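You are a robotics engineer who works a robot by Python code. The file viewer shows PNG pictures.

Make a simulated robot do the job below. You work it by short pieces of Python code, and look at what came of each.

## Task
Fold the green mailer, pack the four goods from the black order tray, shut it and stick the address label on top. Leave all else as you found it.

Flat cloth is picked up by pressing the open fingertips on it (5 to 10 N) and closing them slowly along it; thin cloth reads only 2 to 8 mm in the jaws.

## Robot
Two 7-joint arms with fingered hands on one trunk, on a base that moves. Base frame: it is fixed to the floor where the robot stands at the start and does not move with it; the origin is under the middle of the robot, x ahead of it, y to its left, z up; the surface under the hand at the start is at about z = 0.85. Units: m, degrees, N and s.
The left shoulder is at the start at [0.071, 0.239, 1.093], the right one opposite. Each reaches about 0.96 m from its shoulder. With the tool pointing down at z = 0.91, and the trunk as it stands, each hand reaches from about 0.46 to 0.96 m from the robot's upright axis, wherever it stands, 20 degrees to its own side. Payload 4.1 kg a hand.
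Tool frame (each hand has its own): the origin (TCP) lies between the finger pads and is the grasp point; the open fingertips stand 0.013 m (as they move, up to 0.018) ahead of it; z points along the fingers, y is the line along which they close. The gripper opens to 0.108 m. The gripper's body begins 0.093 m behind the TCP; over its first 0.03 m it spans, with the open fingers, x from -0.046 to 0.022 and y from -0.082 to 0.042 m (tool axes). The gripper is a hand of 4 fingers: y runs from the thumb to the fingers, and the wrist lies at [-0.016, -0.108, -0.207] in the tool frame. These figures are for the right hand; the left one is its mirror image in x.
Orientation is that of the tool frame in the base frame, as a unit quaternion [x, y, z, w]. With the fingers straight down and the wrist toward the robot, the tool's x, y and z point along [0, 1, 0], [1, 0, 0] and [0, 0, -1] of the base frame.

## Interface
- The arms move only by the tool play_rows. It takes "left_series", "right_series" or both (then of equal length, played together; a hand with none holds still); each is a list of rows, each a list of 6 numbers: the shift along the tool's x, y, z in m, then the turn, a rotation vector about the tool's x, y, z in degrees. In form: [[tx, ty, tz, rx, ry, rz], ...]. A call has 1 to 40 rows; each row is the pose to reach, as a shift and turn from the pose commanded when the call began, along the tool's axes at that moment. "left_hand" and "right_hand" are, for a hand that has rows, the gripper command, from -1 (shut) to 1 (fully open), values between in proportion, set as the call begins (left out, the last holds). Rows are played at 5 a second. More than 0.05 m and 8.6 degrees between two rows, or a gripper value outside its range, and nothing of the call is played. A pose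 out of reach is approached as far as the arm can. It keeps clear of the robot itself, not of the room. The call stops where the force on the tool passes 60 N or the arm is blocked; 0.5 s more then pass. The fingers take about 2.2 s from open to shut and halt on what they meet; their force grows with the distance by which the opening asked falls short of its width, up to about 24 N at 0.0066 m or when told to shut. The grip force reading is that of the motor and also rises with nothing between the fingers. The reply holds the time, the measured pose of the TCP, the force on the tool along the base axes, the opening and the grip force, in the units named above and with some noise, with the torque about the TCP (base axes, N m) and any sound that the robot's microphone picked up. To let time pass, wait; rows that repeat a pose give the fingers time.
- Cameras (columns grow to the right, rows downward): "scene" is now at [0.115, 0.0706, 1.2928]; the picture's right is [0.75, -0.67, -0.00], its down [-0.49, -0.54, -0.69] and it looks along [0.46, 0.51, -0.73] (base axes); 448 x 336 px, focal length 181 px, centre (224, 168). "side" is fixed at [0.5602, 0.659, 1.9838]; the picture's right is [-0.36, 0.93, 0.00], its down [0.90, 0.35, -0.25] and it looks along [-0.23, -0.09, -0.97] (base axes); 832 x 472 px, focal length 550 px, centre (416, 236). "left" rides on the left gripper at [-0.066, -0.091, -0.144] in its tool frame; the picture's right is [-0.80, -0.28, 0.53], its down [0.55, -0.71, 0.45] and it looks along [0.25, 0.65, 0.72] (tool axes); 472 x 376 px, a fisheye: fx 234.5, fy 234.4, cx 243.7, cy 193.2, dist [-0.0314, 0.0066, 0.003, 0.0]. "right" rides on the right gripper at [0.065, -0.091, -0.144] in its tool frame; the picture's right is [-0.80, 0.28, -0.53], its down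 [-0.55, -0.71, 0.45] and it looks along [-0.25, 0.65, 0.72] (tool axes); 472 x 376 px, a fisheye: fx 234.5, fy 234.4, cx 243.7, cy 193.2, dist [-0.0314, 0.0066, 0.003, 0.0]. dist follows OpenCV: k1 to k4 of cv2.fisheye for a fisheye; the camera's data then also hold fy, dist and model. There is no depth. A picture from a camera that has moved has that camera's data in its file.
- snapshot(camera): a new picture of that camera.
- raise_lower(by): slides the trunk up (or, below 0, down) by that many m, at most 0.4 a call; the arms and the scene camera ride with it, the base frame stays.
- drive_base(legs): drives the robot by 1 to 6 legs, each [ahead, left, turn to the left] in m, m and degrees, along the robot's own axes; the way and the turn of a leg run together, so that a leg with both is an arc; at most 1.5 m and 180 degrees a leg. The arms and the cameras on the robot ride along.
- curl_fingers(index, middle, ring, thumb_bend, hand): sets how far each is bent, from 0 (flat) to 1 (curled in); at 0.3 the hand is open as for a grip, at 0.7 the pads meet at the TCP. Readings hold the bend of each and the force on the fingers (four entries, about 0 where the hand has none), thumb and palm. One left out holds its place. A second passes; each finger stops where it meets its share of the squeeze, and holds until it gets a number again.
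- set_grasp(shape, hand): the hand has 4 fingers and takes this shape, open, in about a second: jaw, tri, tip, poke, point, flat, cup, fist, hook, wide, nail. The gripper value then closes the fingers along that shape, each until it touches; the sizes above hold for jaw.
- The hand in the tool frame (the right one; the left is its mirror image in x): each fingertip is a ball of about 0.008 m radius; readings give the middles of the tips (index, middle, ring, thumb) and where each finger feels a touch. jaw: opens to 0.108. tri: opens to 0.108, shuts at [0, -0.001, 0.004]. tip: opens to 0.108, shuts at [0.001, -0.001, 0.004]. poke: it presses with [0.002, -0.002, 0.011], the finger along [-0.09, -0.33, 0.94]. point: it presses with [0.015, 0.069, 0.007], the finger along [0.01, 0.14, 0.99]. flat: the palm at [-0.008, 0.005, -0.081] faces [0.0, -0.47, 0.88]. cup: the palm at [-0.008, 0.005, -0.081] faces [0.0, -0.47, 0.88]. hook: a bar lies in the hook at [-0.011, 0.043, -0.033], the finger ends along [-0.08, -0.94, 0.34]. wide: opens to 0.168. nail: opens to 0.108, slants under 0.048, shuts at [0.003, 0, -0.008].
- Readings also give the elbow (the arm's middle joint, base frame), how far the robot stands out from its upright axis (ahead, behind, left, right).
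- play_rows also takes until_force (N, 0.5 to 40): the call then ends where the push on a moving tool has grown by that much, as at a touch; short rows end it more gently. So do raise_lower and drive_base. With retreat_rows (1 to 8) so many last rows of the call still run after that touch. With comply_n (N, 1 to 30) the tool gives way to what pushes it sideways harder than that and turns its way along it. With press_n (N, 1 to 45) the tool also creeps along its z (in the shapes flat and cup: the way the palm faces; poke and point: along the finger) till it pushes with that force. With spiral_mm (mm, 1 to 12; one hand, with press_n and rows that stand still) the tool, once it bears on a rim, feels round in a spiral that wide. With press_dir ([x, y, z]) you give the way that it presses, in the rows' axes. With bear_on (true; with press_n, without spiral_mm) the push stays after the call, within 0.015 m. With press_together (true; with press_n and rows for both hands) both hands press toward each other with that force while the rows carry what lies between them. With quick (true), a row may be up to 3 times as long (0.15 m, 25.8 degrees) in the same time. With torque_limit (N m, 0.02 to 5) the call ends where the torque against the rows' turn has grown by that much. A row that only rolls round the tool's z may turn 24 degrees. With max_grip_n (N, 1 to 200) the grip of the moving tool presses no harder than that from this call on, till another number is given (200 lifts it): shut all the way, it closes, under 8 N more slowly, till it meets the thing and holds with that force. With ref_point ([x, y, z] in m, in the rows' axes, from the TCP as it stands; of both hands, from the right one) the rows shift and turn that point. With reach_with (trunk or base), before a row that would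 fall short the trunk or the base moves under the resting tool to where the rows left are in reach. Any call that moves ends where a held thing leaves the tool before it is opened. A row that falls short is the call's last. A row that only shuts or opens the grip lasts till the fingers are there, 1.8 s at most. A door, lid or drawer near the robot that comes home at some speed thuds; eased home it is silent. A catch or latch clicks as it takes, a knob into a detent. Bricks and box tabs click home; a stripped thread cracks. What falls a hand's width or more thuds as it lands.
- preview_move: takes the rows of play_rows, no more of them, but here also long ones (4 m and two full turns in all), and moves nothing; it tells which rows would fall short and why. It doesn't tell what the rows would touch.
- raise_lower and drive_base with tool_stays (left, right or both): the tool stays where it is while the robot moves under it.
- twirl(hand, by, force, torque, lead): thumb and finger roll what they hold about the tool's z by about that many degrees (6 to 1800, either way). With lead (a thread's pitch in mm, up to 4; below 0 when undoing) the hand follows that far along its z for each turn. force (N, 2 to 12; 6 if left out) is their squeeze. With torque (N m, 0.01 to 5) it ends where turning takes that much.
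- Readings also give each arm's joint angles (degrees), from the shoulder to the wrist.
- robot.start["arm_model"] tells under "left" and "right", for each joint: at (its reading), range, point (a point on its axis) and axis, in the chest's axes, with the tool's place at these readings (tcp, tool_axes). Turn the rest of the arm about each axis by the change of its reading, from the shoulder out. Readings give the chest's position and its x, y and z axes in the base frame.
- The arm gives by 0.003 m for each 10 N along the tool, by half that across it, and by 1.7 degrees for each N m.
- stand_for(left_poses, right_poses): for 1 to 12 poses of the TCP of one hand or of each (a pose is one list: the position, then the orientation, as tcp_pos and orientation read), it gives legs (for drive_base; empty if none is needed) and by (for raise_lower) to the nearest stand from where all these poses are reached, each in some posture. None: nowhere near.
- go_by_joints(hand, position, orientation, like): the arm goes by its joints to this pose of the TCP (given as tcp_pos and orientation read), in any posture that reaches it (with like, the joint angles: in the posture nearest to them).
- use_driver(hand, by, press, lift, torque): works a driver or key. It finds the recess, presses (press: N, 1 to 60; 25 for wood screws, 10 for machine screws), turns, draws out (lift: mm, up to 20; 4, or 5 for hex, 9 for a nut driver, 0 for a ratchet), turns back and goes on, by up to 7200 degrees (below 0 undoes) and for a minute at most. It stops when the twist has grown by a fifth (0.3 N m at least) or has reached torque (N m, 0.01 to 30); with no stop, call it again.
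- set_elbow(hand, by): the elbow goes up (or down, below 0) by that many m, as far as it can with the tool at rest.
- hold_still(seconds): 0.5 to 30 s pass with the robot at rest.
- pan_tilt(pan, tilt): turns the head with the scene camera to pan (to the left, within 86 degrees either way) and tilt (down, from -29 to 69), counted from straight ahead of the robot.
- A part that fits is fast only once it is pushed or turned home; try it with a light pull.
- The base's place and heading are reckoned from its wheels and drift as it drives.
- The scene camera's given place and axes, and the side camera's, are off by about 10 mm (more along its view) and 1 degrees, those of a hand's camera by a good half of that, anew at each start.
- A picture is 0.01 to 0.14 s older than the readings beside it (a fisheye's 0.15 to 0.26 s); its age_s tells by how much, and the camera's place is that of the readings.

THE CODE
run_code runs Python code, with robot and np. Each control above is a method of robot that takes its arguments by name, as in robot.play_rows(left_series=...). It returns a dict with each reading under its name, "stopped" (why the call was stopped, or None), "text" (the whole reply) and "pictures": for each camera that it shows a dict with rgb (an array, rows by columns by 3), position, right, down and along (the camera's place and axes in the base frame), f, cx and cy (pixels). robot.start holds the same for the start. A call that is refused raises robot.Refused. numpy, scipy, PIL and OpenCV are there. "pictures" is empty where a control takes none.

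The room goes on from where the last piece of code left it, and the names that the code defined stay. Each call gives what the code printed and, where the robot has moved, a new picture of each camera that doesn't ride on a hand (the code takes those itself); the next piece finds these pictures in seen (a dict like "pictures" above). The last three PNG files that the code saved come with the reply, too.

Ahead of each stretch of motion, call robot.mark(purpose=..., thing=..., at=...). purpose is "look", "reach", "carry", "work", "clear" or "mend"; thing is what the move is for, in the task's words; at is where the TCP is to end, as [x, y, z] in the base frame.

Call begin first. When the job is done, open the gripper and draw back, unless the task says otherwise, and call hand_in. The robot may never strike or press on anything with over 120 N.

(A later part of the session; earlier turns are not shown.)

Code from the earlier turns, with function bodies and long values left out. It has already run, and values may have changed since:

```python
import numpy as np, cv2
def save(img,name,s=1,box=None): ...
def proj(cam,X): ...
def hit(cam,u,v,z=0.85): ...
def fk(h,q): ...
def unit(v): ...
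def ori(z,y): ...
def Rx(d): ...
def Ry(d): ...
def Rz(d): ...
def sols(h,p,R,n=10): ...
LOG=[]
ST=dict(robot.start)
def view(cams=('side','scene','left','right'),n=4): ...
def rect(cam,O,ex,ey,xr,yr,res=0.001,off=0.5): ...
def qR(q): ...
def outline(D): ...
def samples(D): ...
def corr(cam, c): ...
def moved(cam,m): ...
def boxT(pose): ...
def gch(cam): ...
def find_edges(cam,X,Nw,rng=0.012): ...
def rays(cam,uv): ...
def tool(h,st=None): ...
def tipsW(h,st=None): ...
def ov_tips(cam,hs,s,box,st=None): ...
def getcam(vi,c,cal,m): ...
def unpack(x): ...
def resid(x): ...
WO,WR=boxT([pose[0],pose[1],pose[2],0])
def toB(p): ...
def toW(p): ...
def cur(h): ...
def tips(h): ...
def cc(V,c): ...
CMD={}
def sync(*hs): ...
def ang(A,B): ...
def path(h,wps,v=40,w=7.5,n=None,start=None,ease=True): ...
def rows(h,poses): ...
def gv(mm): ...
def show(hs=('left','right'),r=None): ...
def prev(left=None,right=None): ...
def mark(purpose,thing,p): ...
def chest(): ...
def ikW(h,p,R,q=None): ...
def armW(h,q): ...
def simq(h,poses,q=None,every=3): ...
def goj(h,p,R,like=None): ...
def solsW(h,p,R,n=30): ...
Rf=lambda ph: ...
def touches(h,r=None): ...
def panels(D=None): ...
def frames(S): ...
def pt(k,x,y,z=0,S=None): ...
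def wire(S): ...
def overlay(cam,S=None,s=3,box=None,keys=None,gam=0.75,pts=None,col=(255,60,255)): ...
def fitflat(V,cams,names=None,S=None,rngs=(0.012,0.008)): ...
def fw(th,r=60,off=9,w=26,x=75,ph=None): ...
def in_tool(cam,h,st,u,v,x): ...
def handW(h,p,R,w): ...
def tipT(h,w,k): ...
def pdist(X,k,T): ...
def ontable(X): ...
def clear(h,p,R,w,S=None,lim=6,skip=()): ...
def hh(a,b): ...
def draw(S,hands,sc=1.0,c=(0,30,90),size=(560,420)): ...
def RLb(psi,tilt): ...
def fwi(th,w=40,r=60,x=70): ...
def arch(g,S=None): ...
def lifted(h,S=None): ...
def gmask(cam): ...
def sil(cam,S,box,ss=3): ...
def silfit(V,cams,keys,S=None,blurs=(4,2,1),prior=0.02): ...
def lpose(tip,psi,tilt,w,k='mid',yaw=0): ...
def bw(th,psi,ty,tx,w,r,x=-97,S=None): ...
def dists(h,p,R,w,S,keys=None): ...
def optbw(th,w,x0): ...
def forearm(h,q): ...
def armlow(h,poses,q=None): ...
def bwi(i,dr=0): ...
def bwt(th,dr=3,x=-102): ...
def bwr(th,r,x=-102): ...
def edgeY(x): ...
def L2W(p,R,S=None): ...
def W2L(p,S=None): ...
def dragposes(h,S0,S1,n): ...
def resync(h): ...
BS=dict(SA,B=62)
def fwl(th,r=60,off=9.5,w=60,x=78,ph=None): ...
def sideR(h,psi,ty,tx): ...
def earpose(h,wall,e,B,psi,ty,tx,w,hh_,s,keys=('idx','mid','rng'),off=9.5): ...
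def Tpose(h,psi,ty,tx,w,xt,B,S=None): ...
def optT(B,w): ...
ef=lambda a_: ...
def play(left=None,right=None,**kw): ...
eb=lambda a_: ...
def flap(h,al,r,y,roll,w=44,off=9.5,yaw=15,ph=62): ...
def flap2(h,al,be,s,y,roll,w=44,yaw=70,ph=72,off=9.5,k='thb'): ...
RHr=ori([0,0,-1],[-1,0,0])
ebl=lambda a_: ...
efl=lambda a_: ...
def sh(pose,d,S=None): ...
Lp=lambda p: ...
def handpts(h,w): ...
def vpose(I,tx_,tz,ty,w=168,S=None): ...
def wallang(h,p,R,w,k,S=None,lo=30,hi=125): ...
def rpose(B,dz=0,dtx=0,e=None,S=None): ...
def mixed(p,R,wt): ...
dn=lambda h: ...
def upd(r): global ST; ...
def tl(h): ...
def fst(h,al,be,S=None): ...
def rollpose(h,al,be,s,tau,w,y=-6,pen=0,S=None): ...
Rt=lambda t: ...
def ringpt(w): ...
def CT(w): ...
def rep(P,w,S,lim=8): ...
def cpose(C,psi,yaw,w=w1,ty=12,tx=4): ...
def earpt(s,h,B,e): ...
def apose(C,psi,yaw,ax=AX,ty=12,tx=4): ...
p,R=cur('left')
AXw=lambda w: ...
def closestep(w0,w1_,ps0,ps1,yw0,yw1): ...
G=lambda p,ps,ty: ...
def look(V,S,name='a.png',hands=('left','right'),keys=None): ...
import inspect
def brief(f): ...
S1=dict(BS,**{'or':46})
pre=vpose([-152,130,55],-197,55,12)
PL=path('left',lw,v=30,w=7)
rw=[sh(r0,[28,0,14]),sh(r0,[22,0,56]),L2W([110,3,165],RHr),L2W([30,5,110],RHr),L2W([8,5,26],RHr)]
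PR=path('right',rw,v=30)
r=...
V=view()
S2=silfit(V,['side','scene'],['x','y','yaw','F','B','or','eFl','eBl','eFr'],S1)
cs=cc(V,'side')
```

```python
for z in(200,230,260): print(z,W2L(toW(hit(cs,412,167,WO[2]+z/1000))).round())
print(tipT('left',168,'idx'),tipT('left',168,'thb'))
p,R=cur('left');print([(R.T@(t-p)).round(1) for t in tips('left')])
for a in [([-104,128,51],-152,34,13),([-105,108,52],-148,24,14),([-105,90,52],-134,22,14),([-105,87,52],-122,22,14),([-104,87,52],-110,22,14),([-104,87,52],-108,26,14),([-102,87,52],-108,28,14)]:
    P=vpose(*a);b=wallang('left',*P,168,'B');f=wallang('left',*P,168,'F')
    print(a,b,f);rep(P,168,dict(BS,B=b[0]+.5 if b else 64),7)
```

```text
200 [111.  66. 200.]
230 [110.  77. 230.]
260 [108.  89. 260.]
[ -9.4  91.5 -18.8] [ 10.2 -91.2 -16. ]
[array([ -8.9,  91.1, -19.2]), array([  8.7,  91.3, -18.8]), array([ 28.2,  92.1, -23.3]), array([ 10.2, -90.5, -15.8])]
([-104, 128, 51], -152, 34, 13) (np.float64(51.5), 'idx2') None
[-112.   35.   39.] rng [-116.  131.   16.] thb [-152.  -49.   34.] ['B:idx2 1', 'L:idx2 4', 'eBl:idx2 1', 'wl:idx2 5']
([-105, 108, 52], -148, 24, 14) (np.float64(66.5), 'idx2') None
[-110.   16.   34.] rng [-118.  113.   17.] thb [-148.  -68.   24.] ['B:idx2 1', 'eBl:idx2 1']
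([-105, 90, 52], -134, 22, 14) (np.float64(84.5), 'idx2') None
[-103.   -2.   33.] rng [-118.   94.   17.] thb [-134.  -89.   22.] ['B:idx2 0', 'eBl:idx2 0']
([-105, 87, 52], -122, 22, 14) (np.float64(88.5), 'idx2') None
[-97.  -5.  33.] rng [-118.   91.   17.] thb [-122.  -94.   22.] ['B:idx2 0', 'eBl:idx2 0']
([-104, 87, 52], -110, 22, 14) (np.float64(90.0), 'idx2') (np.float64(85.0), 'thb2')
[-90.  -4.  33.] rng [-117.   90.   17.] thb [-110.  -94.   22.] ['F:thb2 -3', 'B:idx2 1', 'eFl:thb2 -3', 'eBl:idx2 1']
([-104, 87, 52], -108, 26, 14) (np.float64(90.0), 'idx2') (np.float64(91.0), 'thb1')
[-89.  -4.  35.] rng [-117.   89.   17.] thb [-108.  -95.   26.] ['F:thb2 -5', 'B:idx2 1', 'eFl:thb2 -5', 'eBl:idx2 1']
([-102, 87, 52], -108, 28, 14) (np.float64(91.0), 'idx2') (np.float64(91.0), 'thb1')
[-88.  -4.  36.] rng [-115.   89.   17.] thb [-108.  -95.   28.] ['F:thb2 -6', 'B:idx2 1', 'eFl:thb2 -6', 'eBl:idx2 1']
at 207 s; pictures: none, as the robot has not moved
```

```python
print(len(LOG),type(LOG[-1]))
print([k for k in LOG[-1].keys()])
for i,r in enumerate(LOG):
    if r.get('left_grip_width',0)>0.125:
        t=[l for l in r['text'].split('\n') if l.startswith('left_touch') or l.startswith('left_fingertips')]
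        print(i,r.get('time'),round(r['left_grip_width']*1000),r['left_finger forces'],(np.array(r['left_force'])@WR).round(1),'|',(np.array(r['right_force'])@WR).round(1),t)
```

```text
79 <class 'dict'>
['stopped', 'text', 'time', 'left_tcp_pos', 'left_orientation', 'left_force', 'left_moment', 'left_grip_width', 'left_finger_force', 'left_shape', 'left_bend', 'left_finger forces', 'left_fingertips', 'left_joint angles', 'left_elbow', 'right_tcp_pos', 'right_orientation', 'right_force', 'right_moment', 'right_grip_width', 'right_finger_force', 'right_shape', 'right_bend', 'right_finger forces', 'right_fingertips', 'right_joint angles', 'right_elbow', 'trunk travel left (down, up)', 'robot x, y, heading', 'stands out', 'chest position', 'chest axes', 'head pan, tilt', 'pictures', 'arm_model', "left joints allow a turn about the tool's z of", "right joints allow a turn about the tool's z of", 'stopped in row 8 (left hand)', 'left_mean force', 'left_still pressing with', 'right_mean force', 'right_still pressing with', 'stopped in row 12 (left hand)', 'right_touch']
50 148.2 156 [0.1, 0.0, 0.1, 0.0, 0.0, 0.1] [-0.7 -0.6 -0.3] | [-0.6  0.2 13.4] ['left_fingertips: [[-0.0084, 0.0906, -0.0191], [0.0099, 0.0881, -0.016], [0.0279, 0.0877, -0.0188], [0.0104, -0.0884, -0.0126]]']
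51 151.1 168 [1.1, 0.0, 0.1, 0.0, 1.1, 0.0] [-2.1  0.   0.9] | [ 0.1 -0.1 14.6] ['left_fingertips: [[-0.0097, 0.091, -0.0188], [0.0102, 0.0923, -0.0191], [0.0283, 0.0919, -0.0228], [0.0101, -0.0904, -0.0162]]', 'left_touch: [[-0.0112, 0.0829, -0.0259], -, -, [0.0067, -0.0837, -0.0112]]']
52 152.5 168 [0.9, 0.3, 0.0, 0.1, 3.0, 0.0] [-3.5  0.8 -3.5] | [ 0.4 -1.2 15.2] ['left_fingertips: [[-0.0092, 0.0923, -0.0192], [0.0102, 0.0923, -0.0191], [0.0283, 0.0919, -0.0228], [0.0117, -0.0914, -0.0168]]', 'left_touch: [[-0.0092, 0.0838, -0.0218], [0.0103, 0.084, -0.018], -, [0.0084, -0.0851, -0.0121]]']
53 153.6 155 [1.9, 0.6, 0.1, 0.0, 4.4, 0.0] [-7.3 -1.4  0.9] | [ 1.1 -0.9 15.2] ['left_fingertips: [[-0.0088, 0.0832, -0.0124], [0.0098, 0.0827, -0.0131], [0.0271, 0.0846, -0.015], [0.0084, -0.0777, -0.0084]]', 'left_touch: [[-0.009, 0.077, -0.0124], [0.0084, 0.0778, -0.0094], -, [0.009, -0.0781, -0.001]]']
54 157.1 167 [0.0, 0.1, 0.1, 0.0, 0.0, 0.0] [-0.7  0.3  0.2] | [-1.9 -0.9 14.5] ['left_fingertips: [[-0.0084, 0.0908, -0.0186], [0.0093, 0.0922, -0.0193], [0.0285, 0.0926, -0.0223], [0.01, -0.09, -0.0158]]']
55 158.8 167 [0.0, 0.0, 0.0, 0.0, 0.0, 0.0] [-0.6 -1.  -0.5] | [-1.5  0.7 13.3] ['left_fingertips: [[-0.0084, 0.0908, -0.0186], [0.0093, 0.0922, -0.0193], [0.0285, 0.0926, -0.0223], [0.01, -0.09, -0.0158]]']
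56 159.6 167 [0.0, 0.1, 0.0, 0.0, 0.0, 0.1] [-0.3  0.6  0.4] | [-1.4  0.3 16.3] ['left_fingertips: [[-0.0084, 0.0908, -0.0186], [0.0093, 0.0922, -0.0193], [0.0285, 0.0926, -0.0223], [0.01, -0.09, -0.0158]]']
57 162.1 167 [0.0, 0.0, 2.8, 0.1, 0.1, 0.0] [-0.6  0.5  3.2] | [-1.7 -0.3 16. ] ['left_fingertips: [[-0.0084, 0.0908, -0.0186], [0.0093, 0.0922, -0.0193], [0.0271, 0.0919, -0.0231], [0.01, -0.09, -0.0158]]', 'left_touch: [-, -, [0.0342, 0.0869, -0.0407], -]']
58 165.5 167 [0.1, 0.0, 3.8, 0.1, 0.1, 0.0] [-0.  -0.7  4.4] | [-1.  -0.4 -0.9] ['left_fingertips: [[-0.0084, 0.0908, -0.0186], [0.0093, 0.0922, -0.0193], [0.0281, 0.0926, -0.0237], [0.01, -0.09, -0.0158]]', 'left_touch: [-, -, [0.0337, 0.0879, -0.0394], -]']
59 168.6 167 [0.0, 0.1, 4.1, 0.0, 0.0, 0.0] [-1.1 -0.8  5.5] | [ 0.3 -0.1  0.4] ['left_fingertips: [[-0.0084, 0.0908, -0.0186], [0.0093, 0.0922, -0.0193], [0.0281, 0.0926, -0.0237], [0.01, -0.09, -0.0158]]', 'left_touch: [-, -, [0.034, 0.0883, -0.0391], -]']
60 170.1 167 [0.0, 0.1, 2.6, 0.1, 0.0, 0.0] [-0.6 -0.2  2.8] | [ 0.4 -0.7 -0.5] ['left_fingertips: [[-0.0084, 0.0908, -0.0186], [0.0093, 0.0922, -0.0193], [0.0281, 0.0926, -0.0237], [0.01, -0.09, -0.0158]]', 'left_touch: [-, -, [0.0354, 0.0894, -0.0392], -]']
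61 171.4 139 [0.0, 0.1, 2.9, 0.1, 0.0, 0.0] [-0.4 -0.5  3. ] | [-0.3  0.5 -1. ] ['left_fingertips: [[-0.0084, 0.0908, -0.0186], [0.0093, 0.0922, -0.0193], [0.0282, 0.0928, -0.023], [0.0076, -0.0604, 0.0017]]', 'left_touch: [-, -, [0.0348, 0.0885, -0.0391], -]']
62 172.4 136 [0.1, 0.1, 2.8, 0.0, 0.5, 0.0] [-0.5 -0.9  2.3] | [ 1.4 -0.1  0. ] ['left_fingertips: [[-0.0084, 0.0908, -0.0186], [0.0093, 0.0922, -0.0193], [0.0282, 0.0928, -0.023], [0.0066, -0.0568, 0.0028]]', 'left_touch: [-, -, [0.0354, 0.0893, -0.039], [0.0038, -0.0446, -0.0063]]']
63 173.7 140 [0.0, 0.0, 10.5, 0.1, 0.0, 0.0] [ 0.1 -1.1  9.3] | [ 0.9  0.4 -0.2] ['left_fingertips: [[-0.0084, 0.0908, -0.0186], [0.0093, 0.0922, -0.0193], [0.0324, 0.0931, -0.0142], [0.0074, -0.0616, 0.0011]]', 'left_touch: [-, -, [0.0369, 0.0846, -0.03], -]']
64 175.5 135 [0.0, 0.1, 0.8, 0.0, 1.1, 0.0] [-0.7 -1.4  0.7] | [-0.   0.3  0.6] ['left_fingertips: [[-0.0081, 0.0683, -0.0015], [0.0098, 0.0722, -0.0035], [0.0275, 0.0693, -0.004], [0.0083, -0.071, -0.0031]]', 'left_touch: [-, -, [0.0363, 0.0698, -0.0251], [0.0082, -0.0624, -0.007]]']
66 180.1 134 [0.0, 0.1, 0.0, 0.1, 0.0, 0.0] [-0.1 -0.6 -1.1] | [ 0.5  0.  -0.6] ['left_fingertips: [[-0.0079, 0.0743, -0.0054], [0.0094, 0.075, -0.0033], [0.0284, 0.0757, -0.0078], [0.0086, -0.0723, -0.0053]]']
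67 183.4 136 [0.0, 0.0, 0.0, 0.0, 1.1, 0.0] [ 0.8 -0.6  1. ] | [-0.   0.2  0.4] ['left_fingertips: [[-0.0079, 0.0743, -0.0054], [0.0094, 0.075, -0.0033], [0.0284, 0.0757, -0.0078], [0.0083, -0.0757, -0.005]]', 'left_touch: [-, -, -, [0.0157, -0.0763, -0.0027]]']
68 186.1 139 [0.1, 0.1, 0.1, 0.0, 0.0, 0.0] [-0.7 -0.7 -0.2] | [ 1.  -0.3 -1.1] ['left_fingertips: [[-0.0078, 0.0771, -0.0072], [0.0103, 0.0782, -0.0063], [0.0278, 0.0784, -0.0094], [0.0083, -0.0757, -0.005]]']
69 187.6 139 [0.1, 0.0, 0.1, 0.1, 0.1, 0.1] [0.4 0.1 0.5] | [-0.4 -0.5  0.2] ['left_fingertips: [[-0.0078, 0.0771, -0.0072], [0.0103, 0.0782, -0.0063], [0.0278, 0.0784, -0.0094], [0.0083, -0.0757, -0.005]]']
70 188.9 139 [0.0, 0.0, 3.1, 0.0, 0.0, 0.1] [-0.8  1.1  3. ] | [0.5 0.3 0. ] ['left_fingertips: [[-0.0078, 0.0771, -0.0072], [0.0103, 0.0782, -0.0063], [0.0275, 0.0787, -0.0106], [0.0083, -0.0757, -0.005]]', 'left_touch: [-, -, [0.033, 0.0748, -0.0291], -]']
71 191.4 139 [0.0, 0.1, 1.1, 0.0, 0.0, 0.1] [0.1 0.5 0.7] | [ 0.1  0.4 -0.8] ['left_fingertips: [[-0.0078, 0.0771, -0.0072], [0.0103, 0.0782, -0.0063], [0.0277, 0.0779, -0.0096], [0.009, -0.0758, -0.0045]]', 'left_touch: [-, -, [0.0357, 0.0744, -0.0291], -]']
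72 192.0 139 [0.1, 0.1, 2.2, 0.0, 0.0, 0.0] [-0.8  0.4  1.7] | [ 0.6 -0.2  0.1] ['left_fingertips: [[-0.0078, 0.0771, -0.0072], [0.0103, 0.0782, -0.0063], [0.0259, 0.0789, -0.0113], [0.0093, -0.0753, -0.005]]', 'left_touch: [-, -, [0.0336, 0.077, -0.0302], -]']
73 194.1 139 [0.0, 0.0, 8.9, 0.0, 0.5, 0.1] [-0.5  0.2  8.2] | [ 0.2 -0.6  0.3] ['left_fingertips: [[-0.0078, 0.0771, -0.0072], [0.0103, 0.0782, -0.0063], [0.0268, 0.077, -0.01], [0.0093, -0.077, -0.0062]]', 'left_touch: [-, -, [0.0342, 0.077, -0.0287], [0.006, -0.0667, -0.0129]]']
77 205.9 165 [0.0, 0.0, 0.1, 0.1, 0.0, 0.0] [0.8 0.5 0.2] | [-0.  -1.4 -0.3] ['left_fingertips: [[-0.0089, 0.0911, -0.0192], [0.0087, 0.0913, -0.0188], [0.0282, 0.0921, -0.0233], [0.0102, -0.0905, -0.0158]]']
78 207.4 165 [0.0, 0.0, 0.0, 0.1, 0.0, 0.0] [-0.2  0.4  0.6] | [ 2.8 -0.4 14.4] ['left_fingertips: [[-0.0089, 0.0911, -0.0192], [0.0087, 0.0913, -0.0188], [0.0282, 0.0921, -0.0233], [0.0102, -0.0905, -0.0158]]']
at 207 s; pictures: none, as the robot has not moved
```

```python
wp=[vpose([-112,130,52],-160,38,13),vpose([-104,112,52],-149,26,14),vpose([-104,92,52],-134,21,14),vpose([-104,87,52],-120,20,14)]
PL=path('left',wp,v=16,w=5)
for P in PL:
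    b=wallang('left',*P,168,'B');print(b and float(b[0]),end=' ');rep(P,168,dict(BS,B=max(64,b[0]+.5) if b else 64),5)
mark('work','green mailer',PL[-1][0])
r=play(left=PL)
print(tl('left'),[W2L(t).round(1) for t in tips('left')])
V=view()
S2=silfit(V,['side','scene','left'],['x','y','yaw','F','B','or','eFl','eBl'],dict(BS,B=88))
look(V,S2)
```

```text
None [-151.   35.   51.] rng [-157.  129.   19.] thb [-191.  -49.   52.] []
None [-137.   36.   47.] rng [-142.  130.   18.] thb [-177.  -48.   47.] []
47.5 [-123.   37.   43.] rng [-127.  132.   17.] thb [-163.  -47.   40.] []
55.5 [-114.   29.   37.] rng [-120.  125.   16.] thb [-153.  -55.   31.] []
67.5 [-108.   15.   34.] rng [-117.  112.   17.] thb [-146.  -70.   25.] ['B:idx2 1', 'eBl:idx2 1']
81.5 [-103.    1.   33.] rng [-117.   98.   17.] thb [-136.  -85.   21.] ['B:idx2 0', 'eBl:idx2 0']
88.0 [-98.  -4.  32.] rng [-117.   92.   17.] thb [-125.  -92.   20.] ['B:idx2 1', 'eBl:idx2 1']
89.5 [-95.  -4.  32.] rng [-117.   91.   17.] thb [-120.  -93.   20.] ['B:idx2 1', 'eBl:idx2 1']
  | time: 209.5
  | left_touch: [[-0.01, 0.0849, -0.0256], -, -, [0.0025, -0.0667, -0.0192]]
  | right_touch: [[0.0128, 0.0403, 0.0123], [-0.0124, 0.0369, 0.0133], -, [0.0005, -0.0409, 0.0137]]
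  | left joints allow a turn about the tool's z of: [80.0, -170.0]
left p [-242.3  -48.    32.9] dcmd [1.8 0.7 0.8] 0.4 F [-0.9  0.7  0.3] w 165.7 ff [1.4, 0.0, 0.1, 0.0, 0.3, 0.1] q [12, 13, 23, 95, 85, -84, 10]
   tips [[-246.6, 44.6, 52.5], [-250.4, 45.3, 35.1], [-259.2, 48.4, 17.4], [-272.0, -134.7, 21.0]]
[[-109.6, 81.5, 54.4], None, None, [-117.2, -68.7, 30.9]] [array([-103.4,   88.6,   52.5]), array([-107.2,   89. ,   35.1]), array([-116.2,   91.6,   17.4]), array([-117.4,  -92. ,   21. ])]
{'x': -146.1, 'y': -50.9, 'yaw': -3.6, 'F': 66.0, 'B': 84.6, 'or': 41.8, 'eFl': 69.5, 'eBl': 71.6}
at 210 s; pictures: scene, side, a.png, ha.png
```

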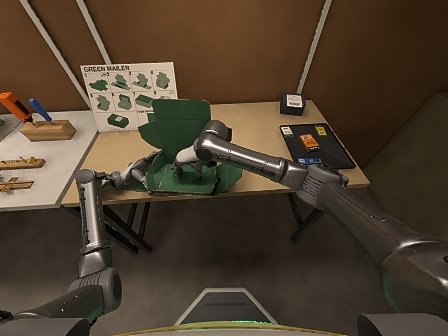

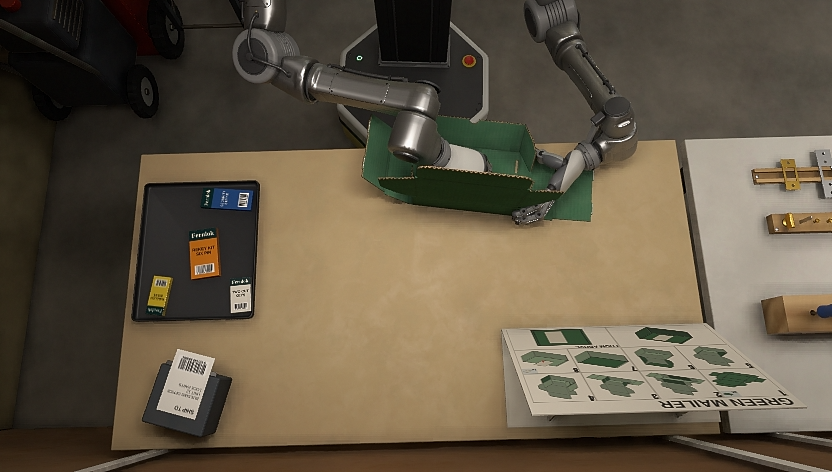

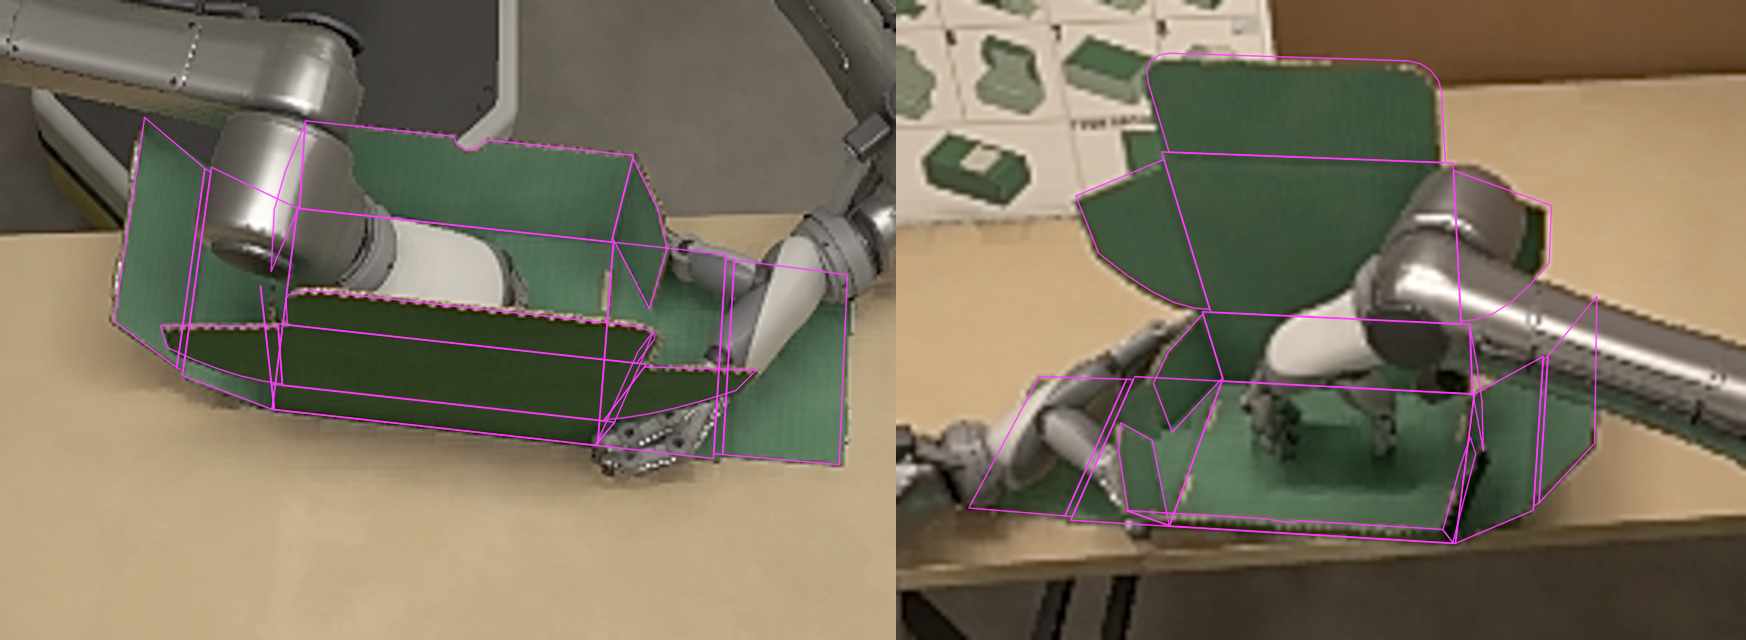

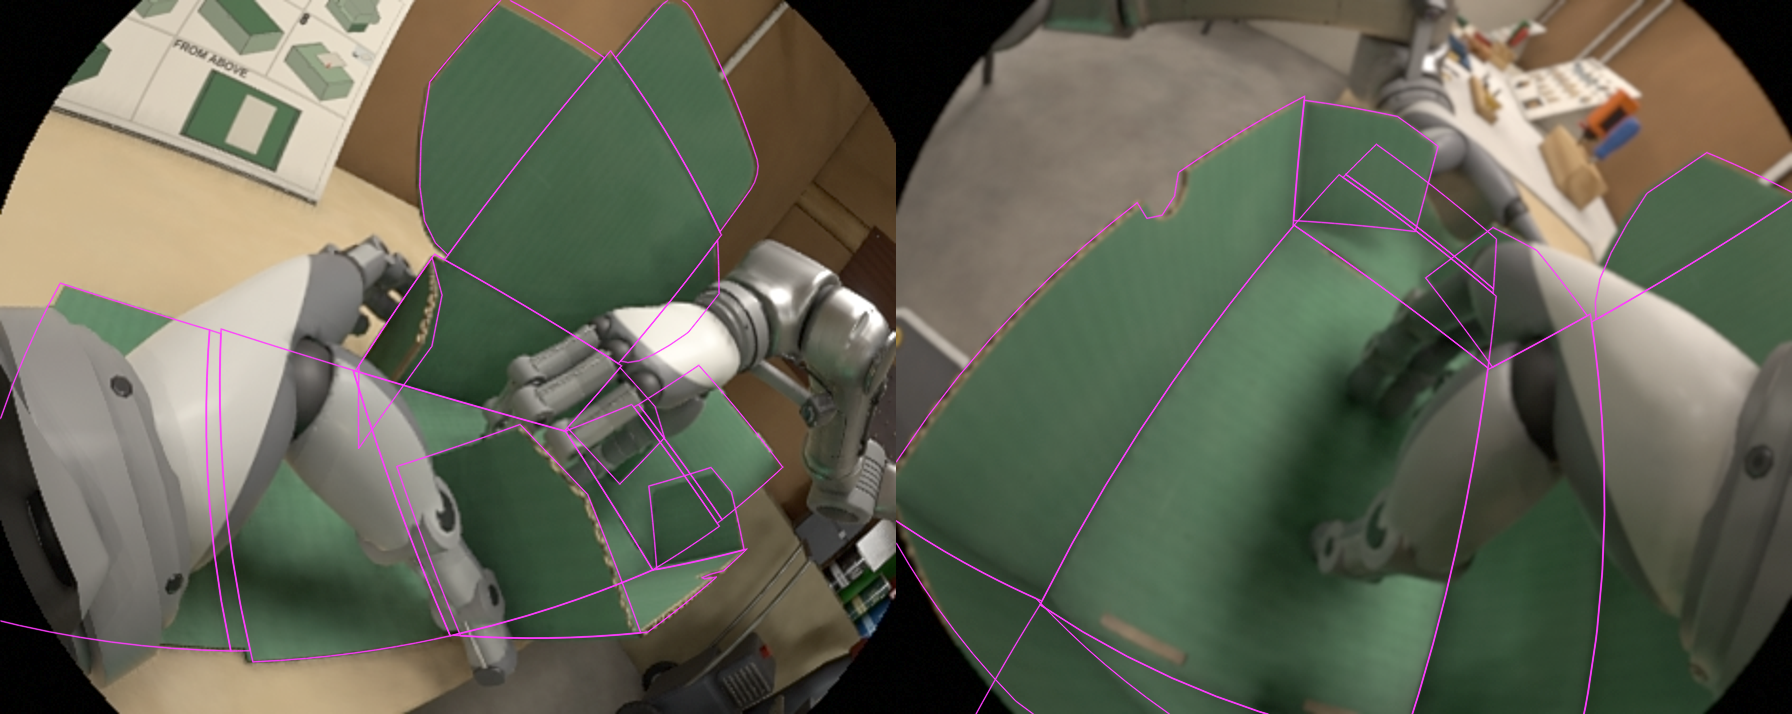

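```python
BS.update(x=-148.3,y=-50.5,yaw=-3.6,B=86,F=68,**{'or':42})
def lows(P,w=168):
    X,r_,N=handW('left',*P,w);z=X[:,2]-r_;o={}
    for n,zz,x in zip(N,z,X):
        if n not in o or zz<o[n][0]: o[n]=(round(float(zz),1),W2L(x)[:2].round().tolist())
    return sorted(o.items(),key=lambda t:t[1][0])[:6]
print(lows(CMD['left']),armlow('left',[CMD['left']]))
print(np.array(ST['left_elbow']),toW(np.array(ST['left_elbow'])))
for ty in(6,8,10):
  for dz in(19,23,27):
    P=vpose([-105,88,48],-117,48-dz,ty);print(ty,dz,lows(P),armlow('left',[P]))
save(np.hstack([cv2.resize(cc(V,'scene')['rgb'][140:230,60:190],None,fx=7,fy=7,interpolation=cv2.INTER_CUBIC),cv2.resize(cc(V,'side')['rgb'][100:240,500:660],None,fx=4.5,fy=4.5,interpolation=cv2.INTER_CUBIC)]),'z.png')
save(draw(BS,[('left',*CMD['left'],168)],1.2,toW(toB(L2W([-150,0,60],np.eye(3))[0]))),'d.png')
```

```text
[('palm20', (9.0, [-189.0, 24.0])), ('rngT', (9.5, [-117.0, 92.0])), ('rng0', (9.7, [-186.0, 32.0])), ('rng2', (10.1, [-120.0, 91.0])), ('palm21', (10.8, [-218.0, -16.0])), ('rng1', (12.1, [-149.0, 79.0]))] [68]
[-0.3014  0.6508  0.8892] [-324.09888353 -448.77469757   36.8       ]
6 19 [('wrist0', (-4.7, [-308.0, -98.0])), ('palm20', (-2.2, [-187.0, 22.0])), ('rng0', (-1.6, [-183.0, 30.0])), ('palm21', (-1.3, [-216.0, -18.0])), ('rng1', (2.3, [-146.0, 76.0])), ('rngT', (3.2, [-113.0, 89.0]))] [54]
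6 23 [('wrist0', (-8.8, [-308.0, -98.0])), ('palm20', (-3.9, [-211.0, -11.0])), ('palm21', (-3.6, [-216.0, -17.0])), ('rng0', (-2.9, [-183.0, 30.0])), ('rng1', (2.1, [-146.0, 77.0])), ('rngT', (3.3, [-113.0, 90.0]))] [51]
6 27 [('wrist0', (-12.9, [-308.0, -97.0])), ('palm20', (-6.1, [-211.0, -10.0])), ('palm21', (-5.9, [-216.0, -16.0])), ('rng0', (-4.2, [-183.0, 31.0])), ('rng1', (1.8, [-146.0, 78.0])), ('rngT', (3.3, [-113.0, 91.0]))] [48]
8 19 [('palm20', (0.5, [-188.0, 22.0])), ('rng0', (1.0, [-184.0, 29.0])), ('wrist0', (1.9, [-308.0, -99.0])), ('palm21', (2.3, [-217.0, -18.0])), ('rngT', (3.5, [-114.0, 89.0])), ('rng1', (3.7, [-147.0, 76.0]))] [59]
8 23 [('wrist0', (-2.2, [-308.0, -99.0])), ('palm20', (-0.9, [-188.0, 22.0])), ('rng0', (-0.3, [-184.0, 30.0])), ('palm21', (0.0, [-217.0, -17.0])), ('rng1', (3.5, [-147.0, 77.0])), ('rngT', (3.6, [-114.0, 90.0]))] [56]
8 27 [('wrist0', (-6.3, [-308.0, -98.0])), ('palm20', (-2.6, [-212.0, -11.0])), ('palm21', (-2.3, [-217.0, -17.0])), ('rng0', (-1.6, [-184.0, 31.0])), ('rng1', (3.2, [-147.0, 78.0])), ('rngT', (3.6, [-114.0, 91.0]))] [53]
10 19 [('palm20', (3.3, [-189.0, 21.0])), ('rng0', (3.6, [-185.0, 29.0])), ('rngT', (3.9, [-116.0, 89.0])), ('rng2', (4.3, [-119.0, 88.0])), ('rng1', (5.2, [-148.0, 76.0])), ('palm21', (6.0, [-217.0, -18.0]))] [64]
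10 23 [('palm20', (1.8, [-189.0, 22.0])), ('rng0', (2.3, [-185.0, 30.0])), ('palm21', (3.7, [-217.0, -18.0])), ('rngT', (3.9, [-116.0, 90.0])), ('rng2', (4.3, [-119.0, 89.0])), ('wrist0', (4.4, [-307.0, -99.0]))] [61]
10 27 [('wrist0', (0.3, [-307.0, -99.0])), ('palm20', (0.4, [-189.0, 23.0])), ('rng0', (1.0, [-185.0, 31.0])), ('palm21', (1.3, [-217.0, -17.0])), ('rngT', (4.0, [-116.0, 91.0])), ('rng2', (4.3, [-119.0, 90.0]))] [58]
at 210 s; pictures: z.png, d.png
```

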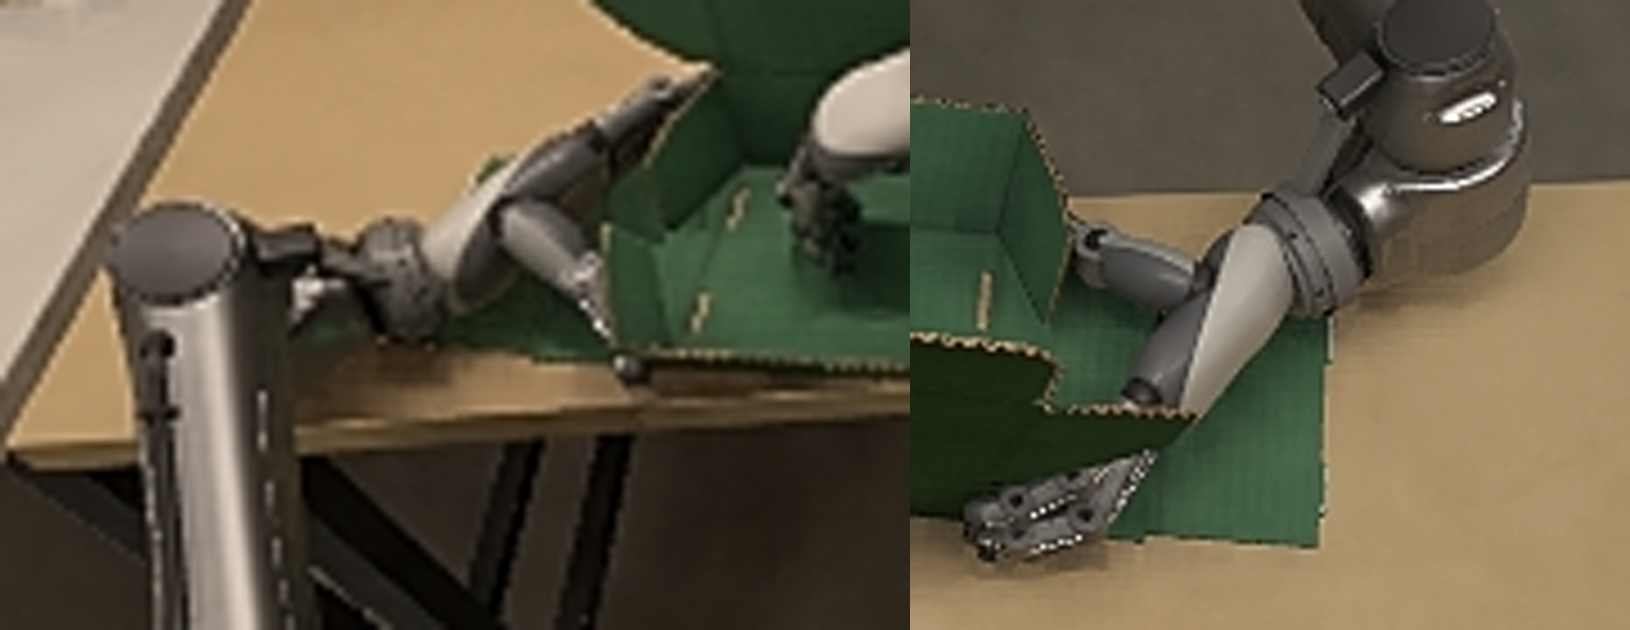

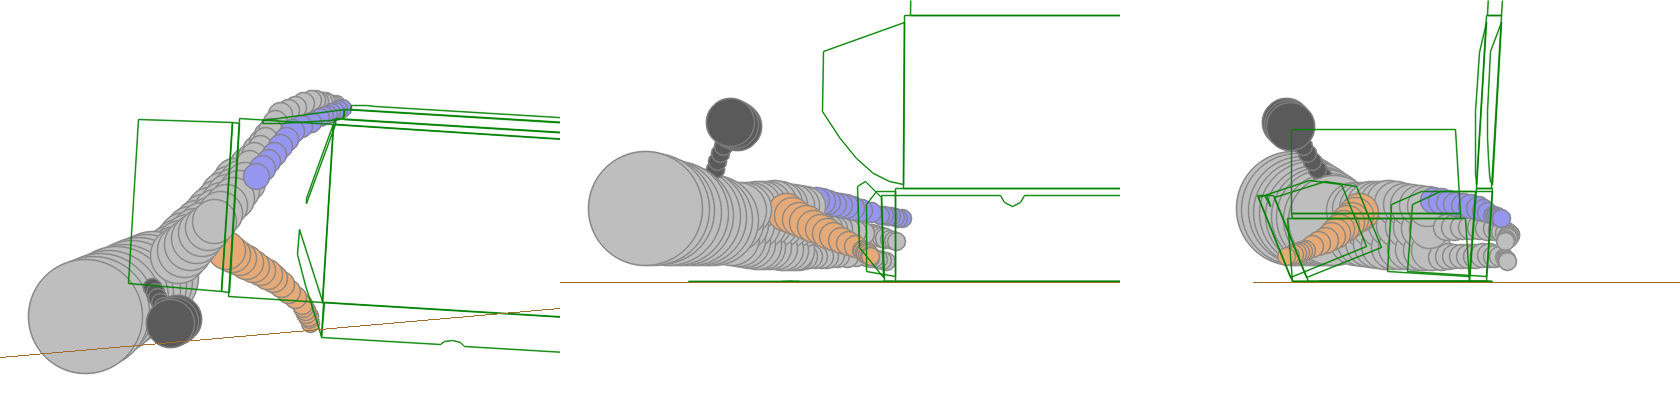

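```python
P=vpose([-104,88,51.5],-116.5,35,9.5);print(lows(P));rep(P,168,BS,4)
mark('work','green mailer',sh(P,[0,0,-4])[0])
r=play(left=path('left',[P],v=5,w=3.5),quiet=True)
print(r['stopped'],tl('left'),ST['left_finger forces'])
r=play(left=[CMD['left']]*6,press_n=6,press_dir=dn('left'),bear_on=True)
p,R=cur('left');F=np.array(ST['left_force'])@WR;M=np.array(ST['left_moment'])@WR
print('F',F,'M',M,'contact offset',np.cross(F,M)/(F@F)*1000,W2L(p+np.cross(F,M)/(F@F)*1000))
print(tl('left'),[W2L(t).round(1) for t in tips('left')]);print(lows(cur('left')))
```

```text
[('palm20', (7.0, [-188.0, 21.0])), ('rng0', (7.2, [-184.0, 29.0])), ('rngT', (7.3, [-114.0, 89.0])), ('rng2', (7.7, [-118.0, 88.0])), ('rng1', (8.5, [-147.0, 76.0])), ('palm21', (10.0, [-217.0, -18.0]))]
[-93.  -5.  41.] rng [-114.   89.   15.] thb [-116.  -95.   35.] ['F:thb2 1', 'B:idx2 -2', 'eFl:thb2 1', 'eBl:idx2 -2']
None [[-110.6, 81.4, 54.6], None, None, [-111.9, -88.3, 36.9]] [1.7, 0.0, 0.0, 0.0, 1.7, 0.0]
  | time: 212.4
  | left_touch: [[-0.0097, 0.0833, -0.0248], -, -, [0.0075, -0.083, -0.0118]]
  | right_touch: [[0.013, 0.0401, 0.0131], [-0.0128, 0.0361, 0.0126], -, [0.0011, -0.0418, 0.0117]]
  | left joints allow a turn about the tool's z of: [80.0, -160.0]
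left p [-241.6  -48.9   34.7] dcmd [0. 0. 0.] 0.0 F [-0.1  1.2  0.3] w 167.7 ff [1.5, 0.1, 0.0, 0.1, 0.5, 0.0] q [13, 13, 23, 94, 87, -84, 16]
   tips [[-246.4, 44.2, 45.5], [-249.2, 44.1, 27.7], [-256.7, 45.6, 9.2], [-271.5, -137.0, 27.9]]
F [-0.13678968  1.20053679  0.3       ] M [ 0.00616164  0.0190272  -0.04      ] contact offset [-34.66427767  -2.33748069  -6.4516129 ] [-127.6678226    -8.81282404   28.2483871 ]
[[-110.1, 80.6, 47.0], None, None, [-112.0, -86.3, 30.6]] [array([-103.9,   88.4,   45.5]), array([-106.7,   88.1,   27.7]), array([-114.3,   89.1,    9.2]), array([-117.6,  -94. ,   27.9])]
[('palm20', (1.0, [-188.0, 22.0])), ('rng0', (1.2, [-184.0, 30.0])), ('rngT', (1.4, [-114.0, 89.0])), ('rng2', (1.7, [-117.0, 88.0])), ('rng1', (2.5, [-147.0, 77.0])), ('palm21', (4.0, [-217.0, -17.0]))]
at 212 s; pictures: scene, side
```

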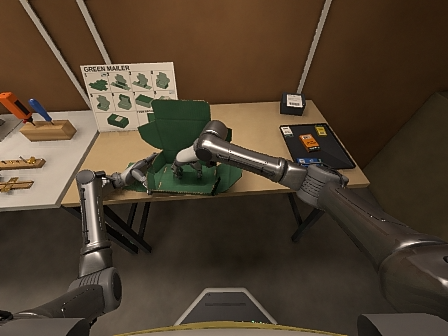

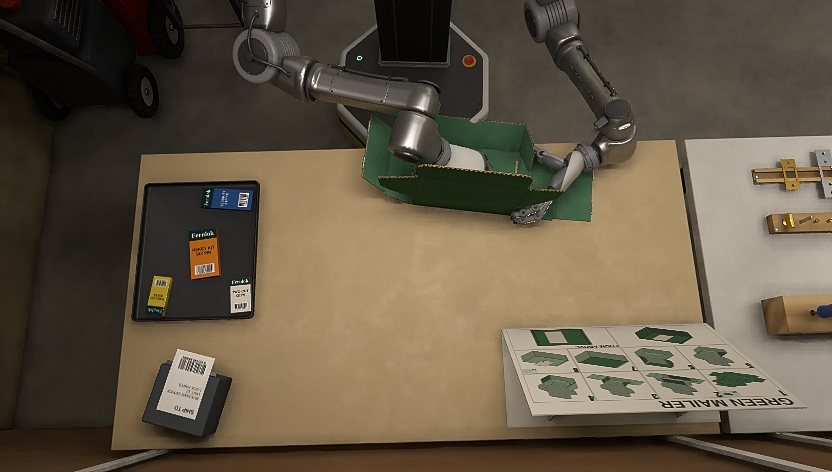

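```python
print([l for l in ST['text'].split('\n') if 'pressing' in l or 'mean' in l])
V=view()
def ring(h,x,rad):
    p,R=cur(h);sg=-1 if h=='right' else 1;a=np.linspace(0,2*np.pi,40)
    return p+np.c_[np.full(40,sg*x),-108+rad*np.cos(a),-207+rad*np.sin(a)]@R.T
def crop(cam,X,curves,half,sc):
    c=proj(cam,toB(X)).astype(int);x0,y0=max(0,c[0]-half),max(0,c[1]-half)
    im=cv2.resize(np.ascontiguousarray(cam['rgb'][y0:y0+2*half,x0:x0+2*half]).astype(np.uint8),None,fx=sc,fy=sc,interpolation=cv2.INTER_CUBIC)
    for Q,col in curves:
        uv=(proj(cam,toB(Q))-[x0,y0]+.5)*sc-.5;cv2.polylines(im,[np.round(uv).astype(np.int32)],False,col,1,cv2.LINE_AA)
    o=np.zeros((int(2*half*sc),int(2*half*sc),3),np.uint8);o[:im.shape[0],:im.shape[1]]=im;return o
cv=lambda h:[(ring(h,16+d,36),col) for d,col in((30,(255,0,0)),(45,(255,255,0)),(60,(0,255,255)))]
save(np.hstack([crop(cc(V,'side'),ring('right',16,0)[0],cv('right'),45,6),crop(cc(V,'left'),ring('right',16,0)[0],cv('right'),45,6),crop(cc(V,'side'),ring('left',16,0)[0],cv('left'),45,6)]),'z.png')
print(ring('left',16,0)[0],ring('left',61,36)[:,2].min())
```

```text
['left_mean force: [1.1, 1.27, 0.99]', 'left_still pressing with: 6', 'right_mean force: [0.03, -0.24, 14.13]', 'right_still pressing with: 15']
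[-460.94486839 -128.04308648   54.74927828] 4.416996576464207
at 212 s; pictures: z.png
```

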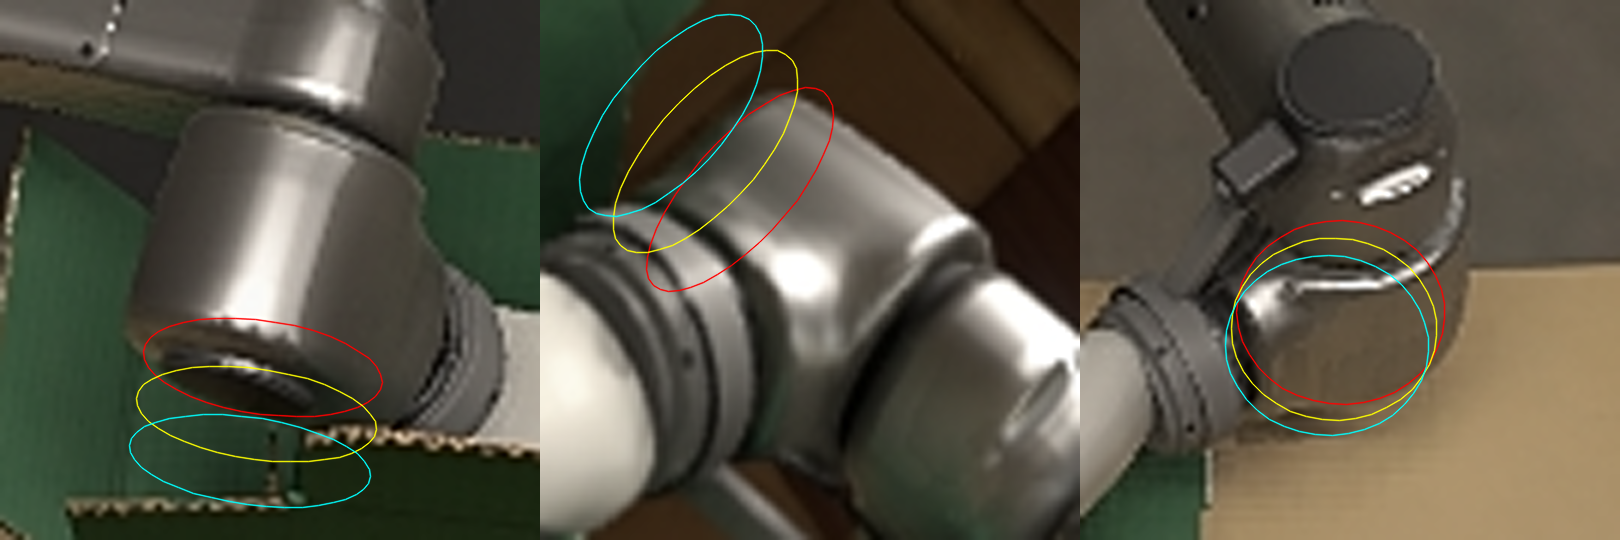

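```python
P=vpose([-104,88.2,46.5],-117,28,6.2);print(lows(P))
mark('work','green mailer',P[0])
r=play(left=path('left',[P],n=3,ease=False)+[P]*4,press_n=6,press_dir=dn('left'),bear_on=True)
def cpt(h):
    p,R=cur(h);F=np.array(ST.get(h+'_mean force',ST[h+'_force']))@WR;M=np.array(ST[h+'_moment'])@WR
    print('F',F.round(1),'M',M.round(2),'line through',W2L(p+np.cross(F,M)/(F@F)*1000).round())
cpt('left')
print(tl('left'),[W2L(t).round(1) for t in tips('left')]);print(lows(cur('left')))
```

```text
[('wrist0', (-5.1, [-308.0, -97.0])), ('palm20', (-3.3, [-186.0, 22.0])), ('rng0', (-2.7, [-182.0, 30.0])), ('palm21', (-2.2, [-216.0, -17.0])), ('rng1', (1.0, [-145.0, 77.0])), ('rngT', (1.8, [-112.0, 89.0]))]
  | time: 214.3
  | left_touch: [[-0.0102, 0.0834, -0.0254], -, -, -]
  | right_touch: [[0.0134, 0.0401, 0.0129], [-0.0115, 0.0371, 0.0122], -, [-0.0004, -0.0425, 0.0111]]
  | left joints allow a turn about the tool's z of: [70.0, -150.0]
left p [-240.5  -49.9   33.4] dcmd [0.1 0.3 0.6] 0.0 F [0.6 1.9 4.2] w 167.6 ff [0.9, 0.0, 0.0, 0.0, 0.1, 3.8] q [13, 12, 24, 92, 88, -85, 14]
   tips [[-245.0, 43.4, 43.4], [-247.6, 43.2, 26.7], [-254.4, 44.8, 7.9], [-271.1, -136.6, 26.0]]
F [-1.2  1.3  4.6] M [-0.06  0.53 -0.05] line through [-195.  -25.    9.]
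[[-109.6, 79.8, 46.3], None, None, None] [array([-102.4,   87.7,   43.4]), array([-105. ,   87.2,   26.7]), array([-111.9,   88.5,    7.9]), array([-117.1,  -93.7,   26. ])]
[('palm20', (-3.5, [-186.0, 22.0])), ('rng0', (-3.0, [-182.0, 29.0])), ('wrist0', (-3.0, [-307.0, -97.0])), ('palm21', (-1.9, [-215.0, -18.0])), ('rng1', (-0.0, [-144.0, 76.0])), ('rngT', (0.1, [-112.0, 88.0]))]
at 214 s; pictures: scene, side
```

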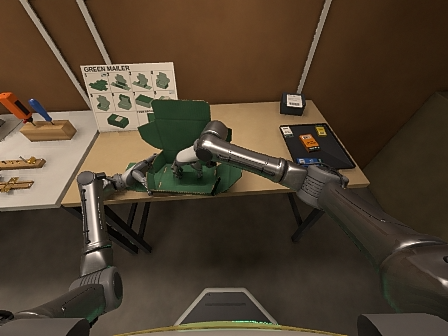

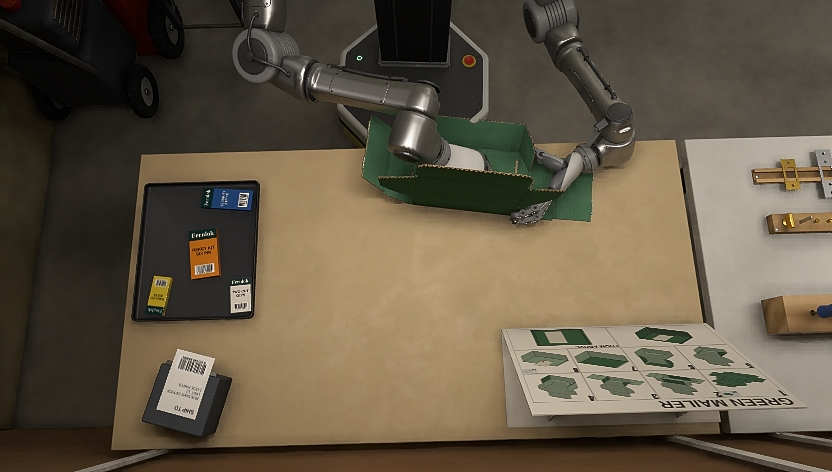

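```python
V=view()
S2=silfit(V,['side','scene'],['x','y','yaw','F','B','or','sr','eFr'],BS)
look(V,S2)
RP=[]
for a in [(40,20,72,20,60),(52,21,68,16,60),(66,22,63,11,60),(82,24,56,4,60)]:
    P=rollpose('right',*a);RP.append(P);print(a,W2L(P[0]).round(),rollpose.last,clear('right',*P,60,fst('right',a[0],a[1]),10))
save(np.vstack([draw(fst('right',40,20),[('right',*RP[0],60)],1.0,L2W([150,0,120],np.eye(3))[0],(560,360)),draw(fst('right',82,24),[('right',*RP[-1],60)],1.0,L2W([150,0,120],np.eye(3))[0],(560,360))]),'d.png')
```

```text
{'x': -148.8, 'y': -50.0, 'yaw': -3.7, 'F': 67.4, 'B': 88.2, 'or': 41.0, 'sr': 8.2, 'eFr': 80.0}
(40, 20, 72, 20, 60) [267.  -6.  97.] ('mid1', 84) ['ir:mid1 0']
(52, 21, 68, 16, 60) [240.  -6. 120.] ('mid1', 82) ['ir:mid1 0']
(66, 22, 63, 11, 60) [204.  -6. 137.] ('mid1', 79) ['ir:mid1 0']
(82, 24, 56, 4, 60) [160.  -6. 144.] ('mid1', 74) ['ir:mid1 0']
at 214 s; pictures: a.png, ha.png, d.png
```

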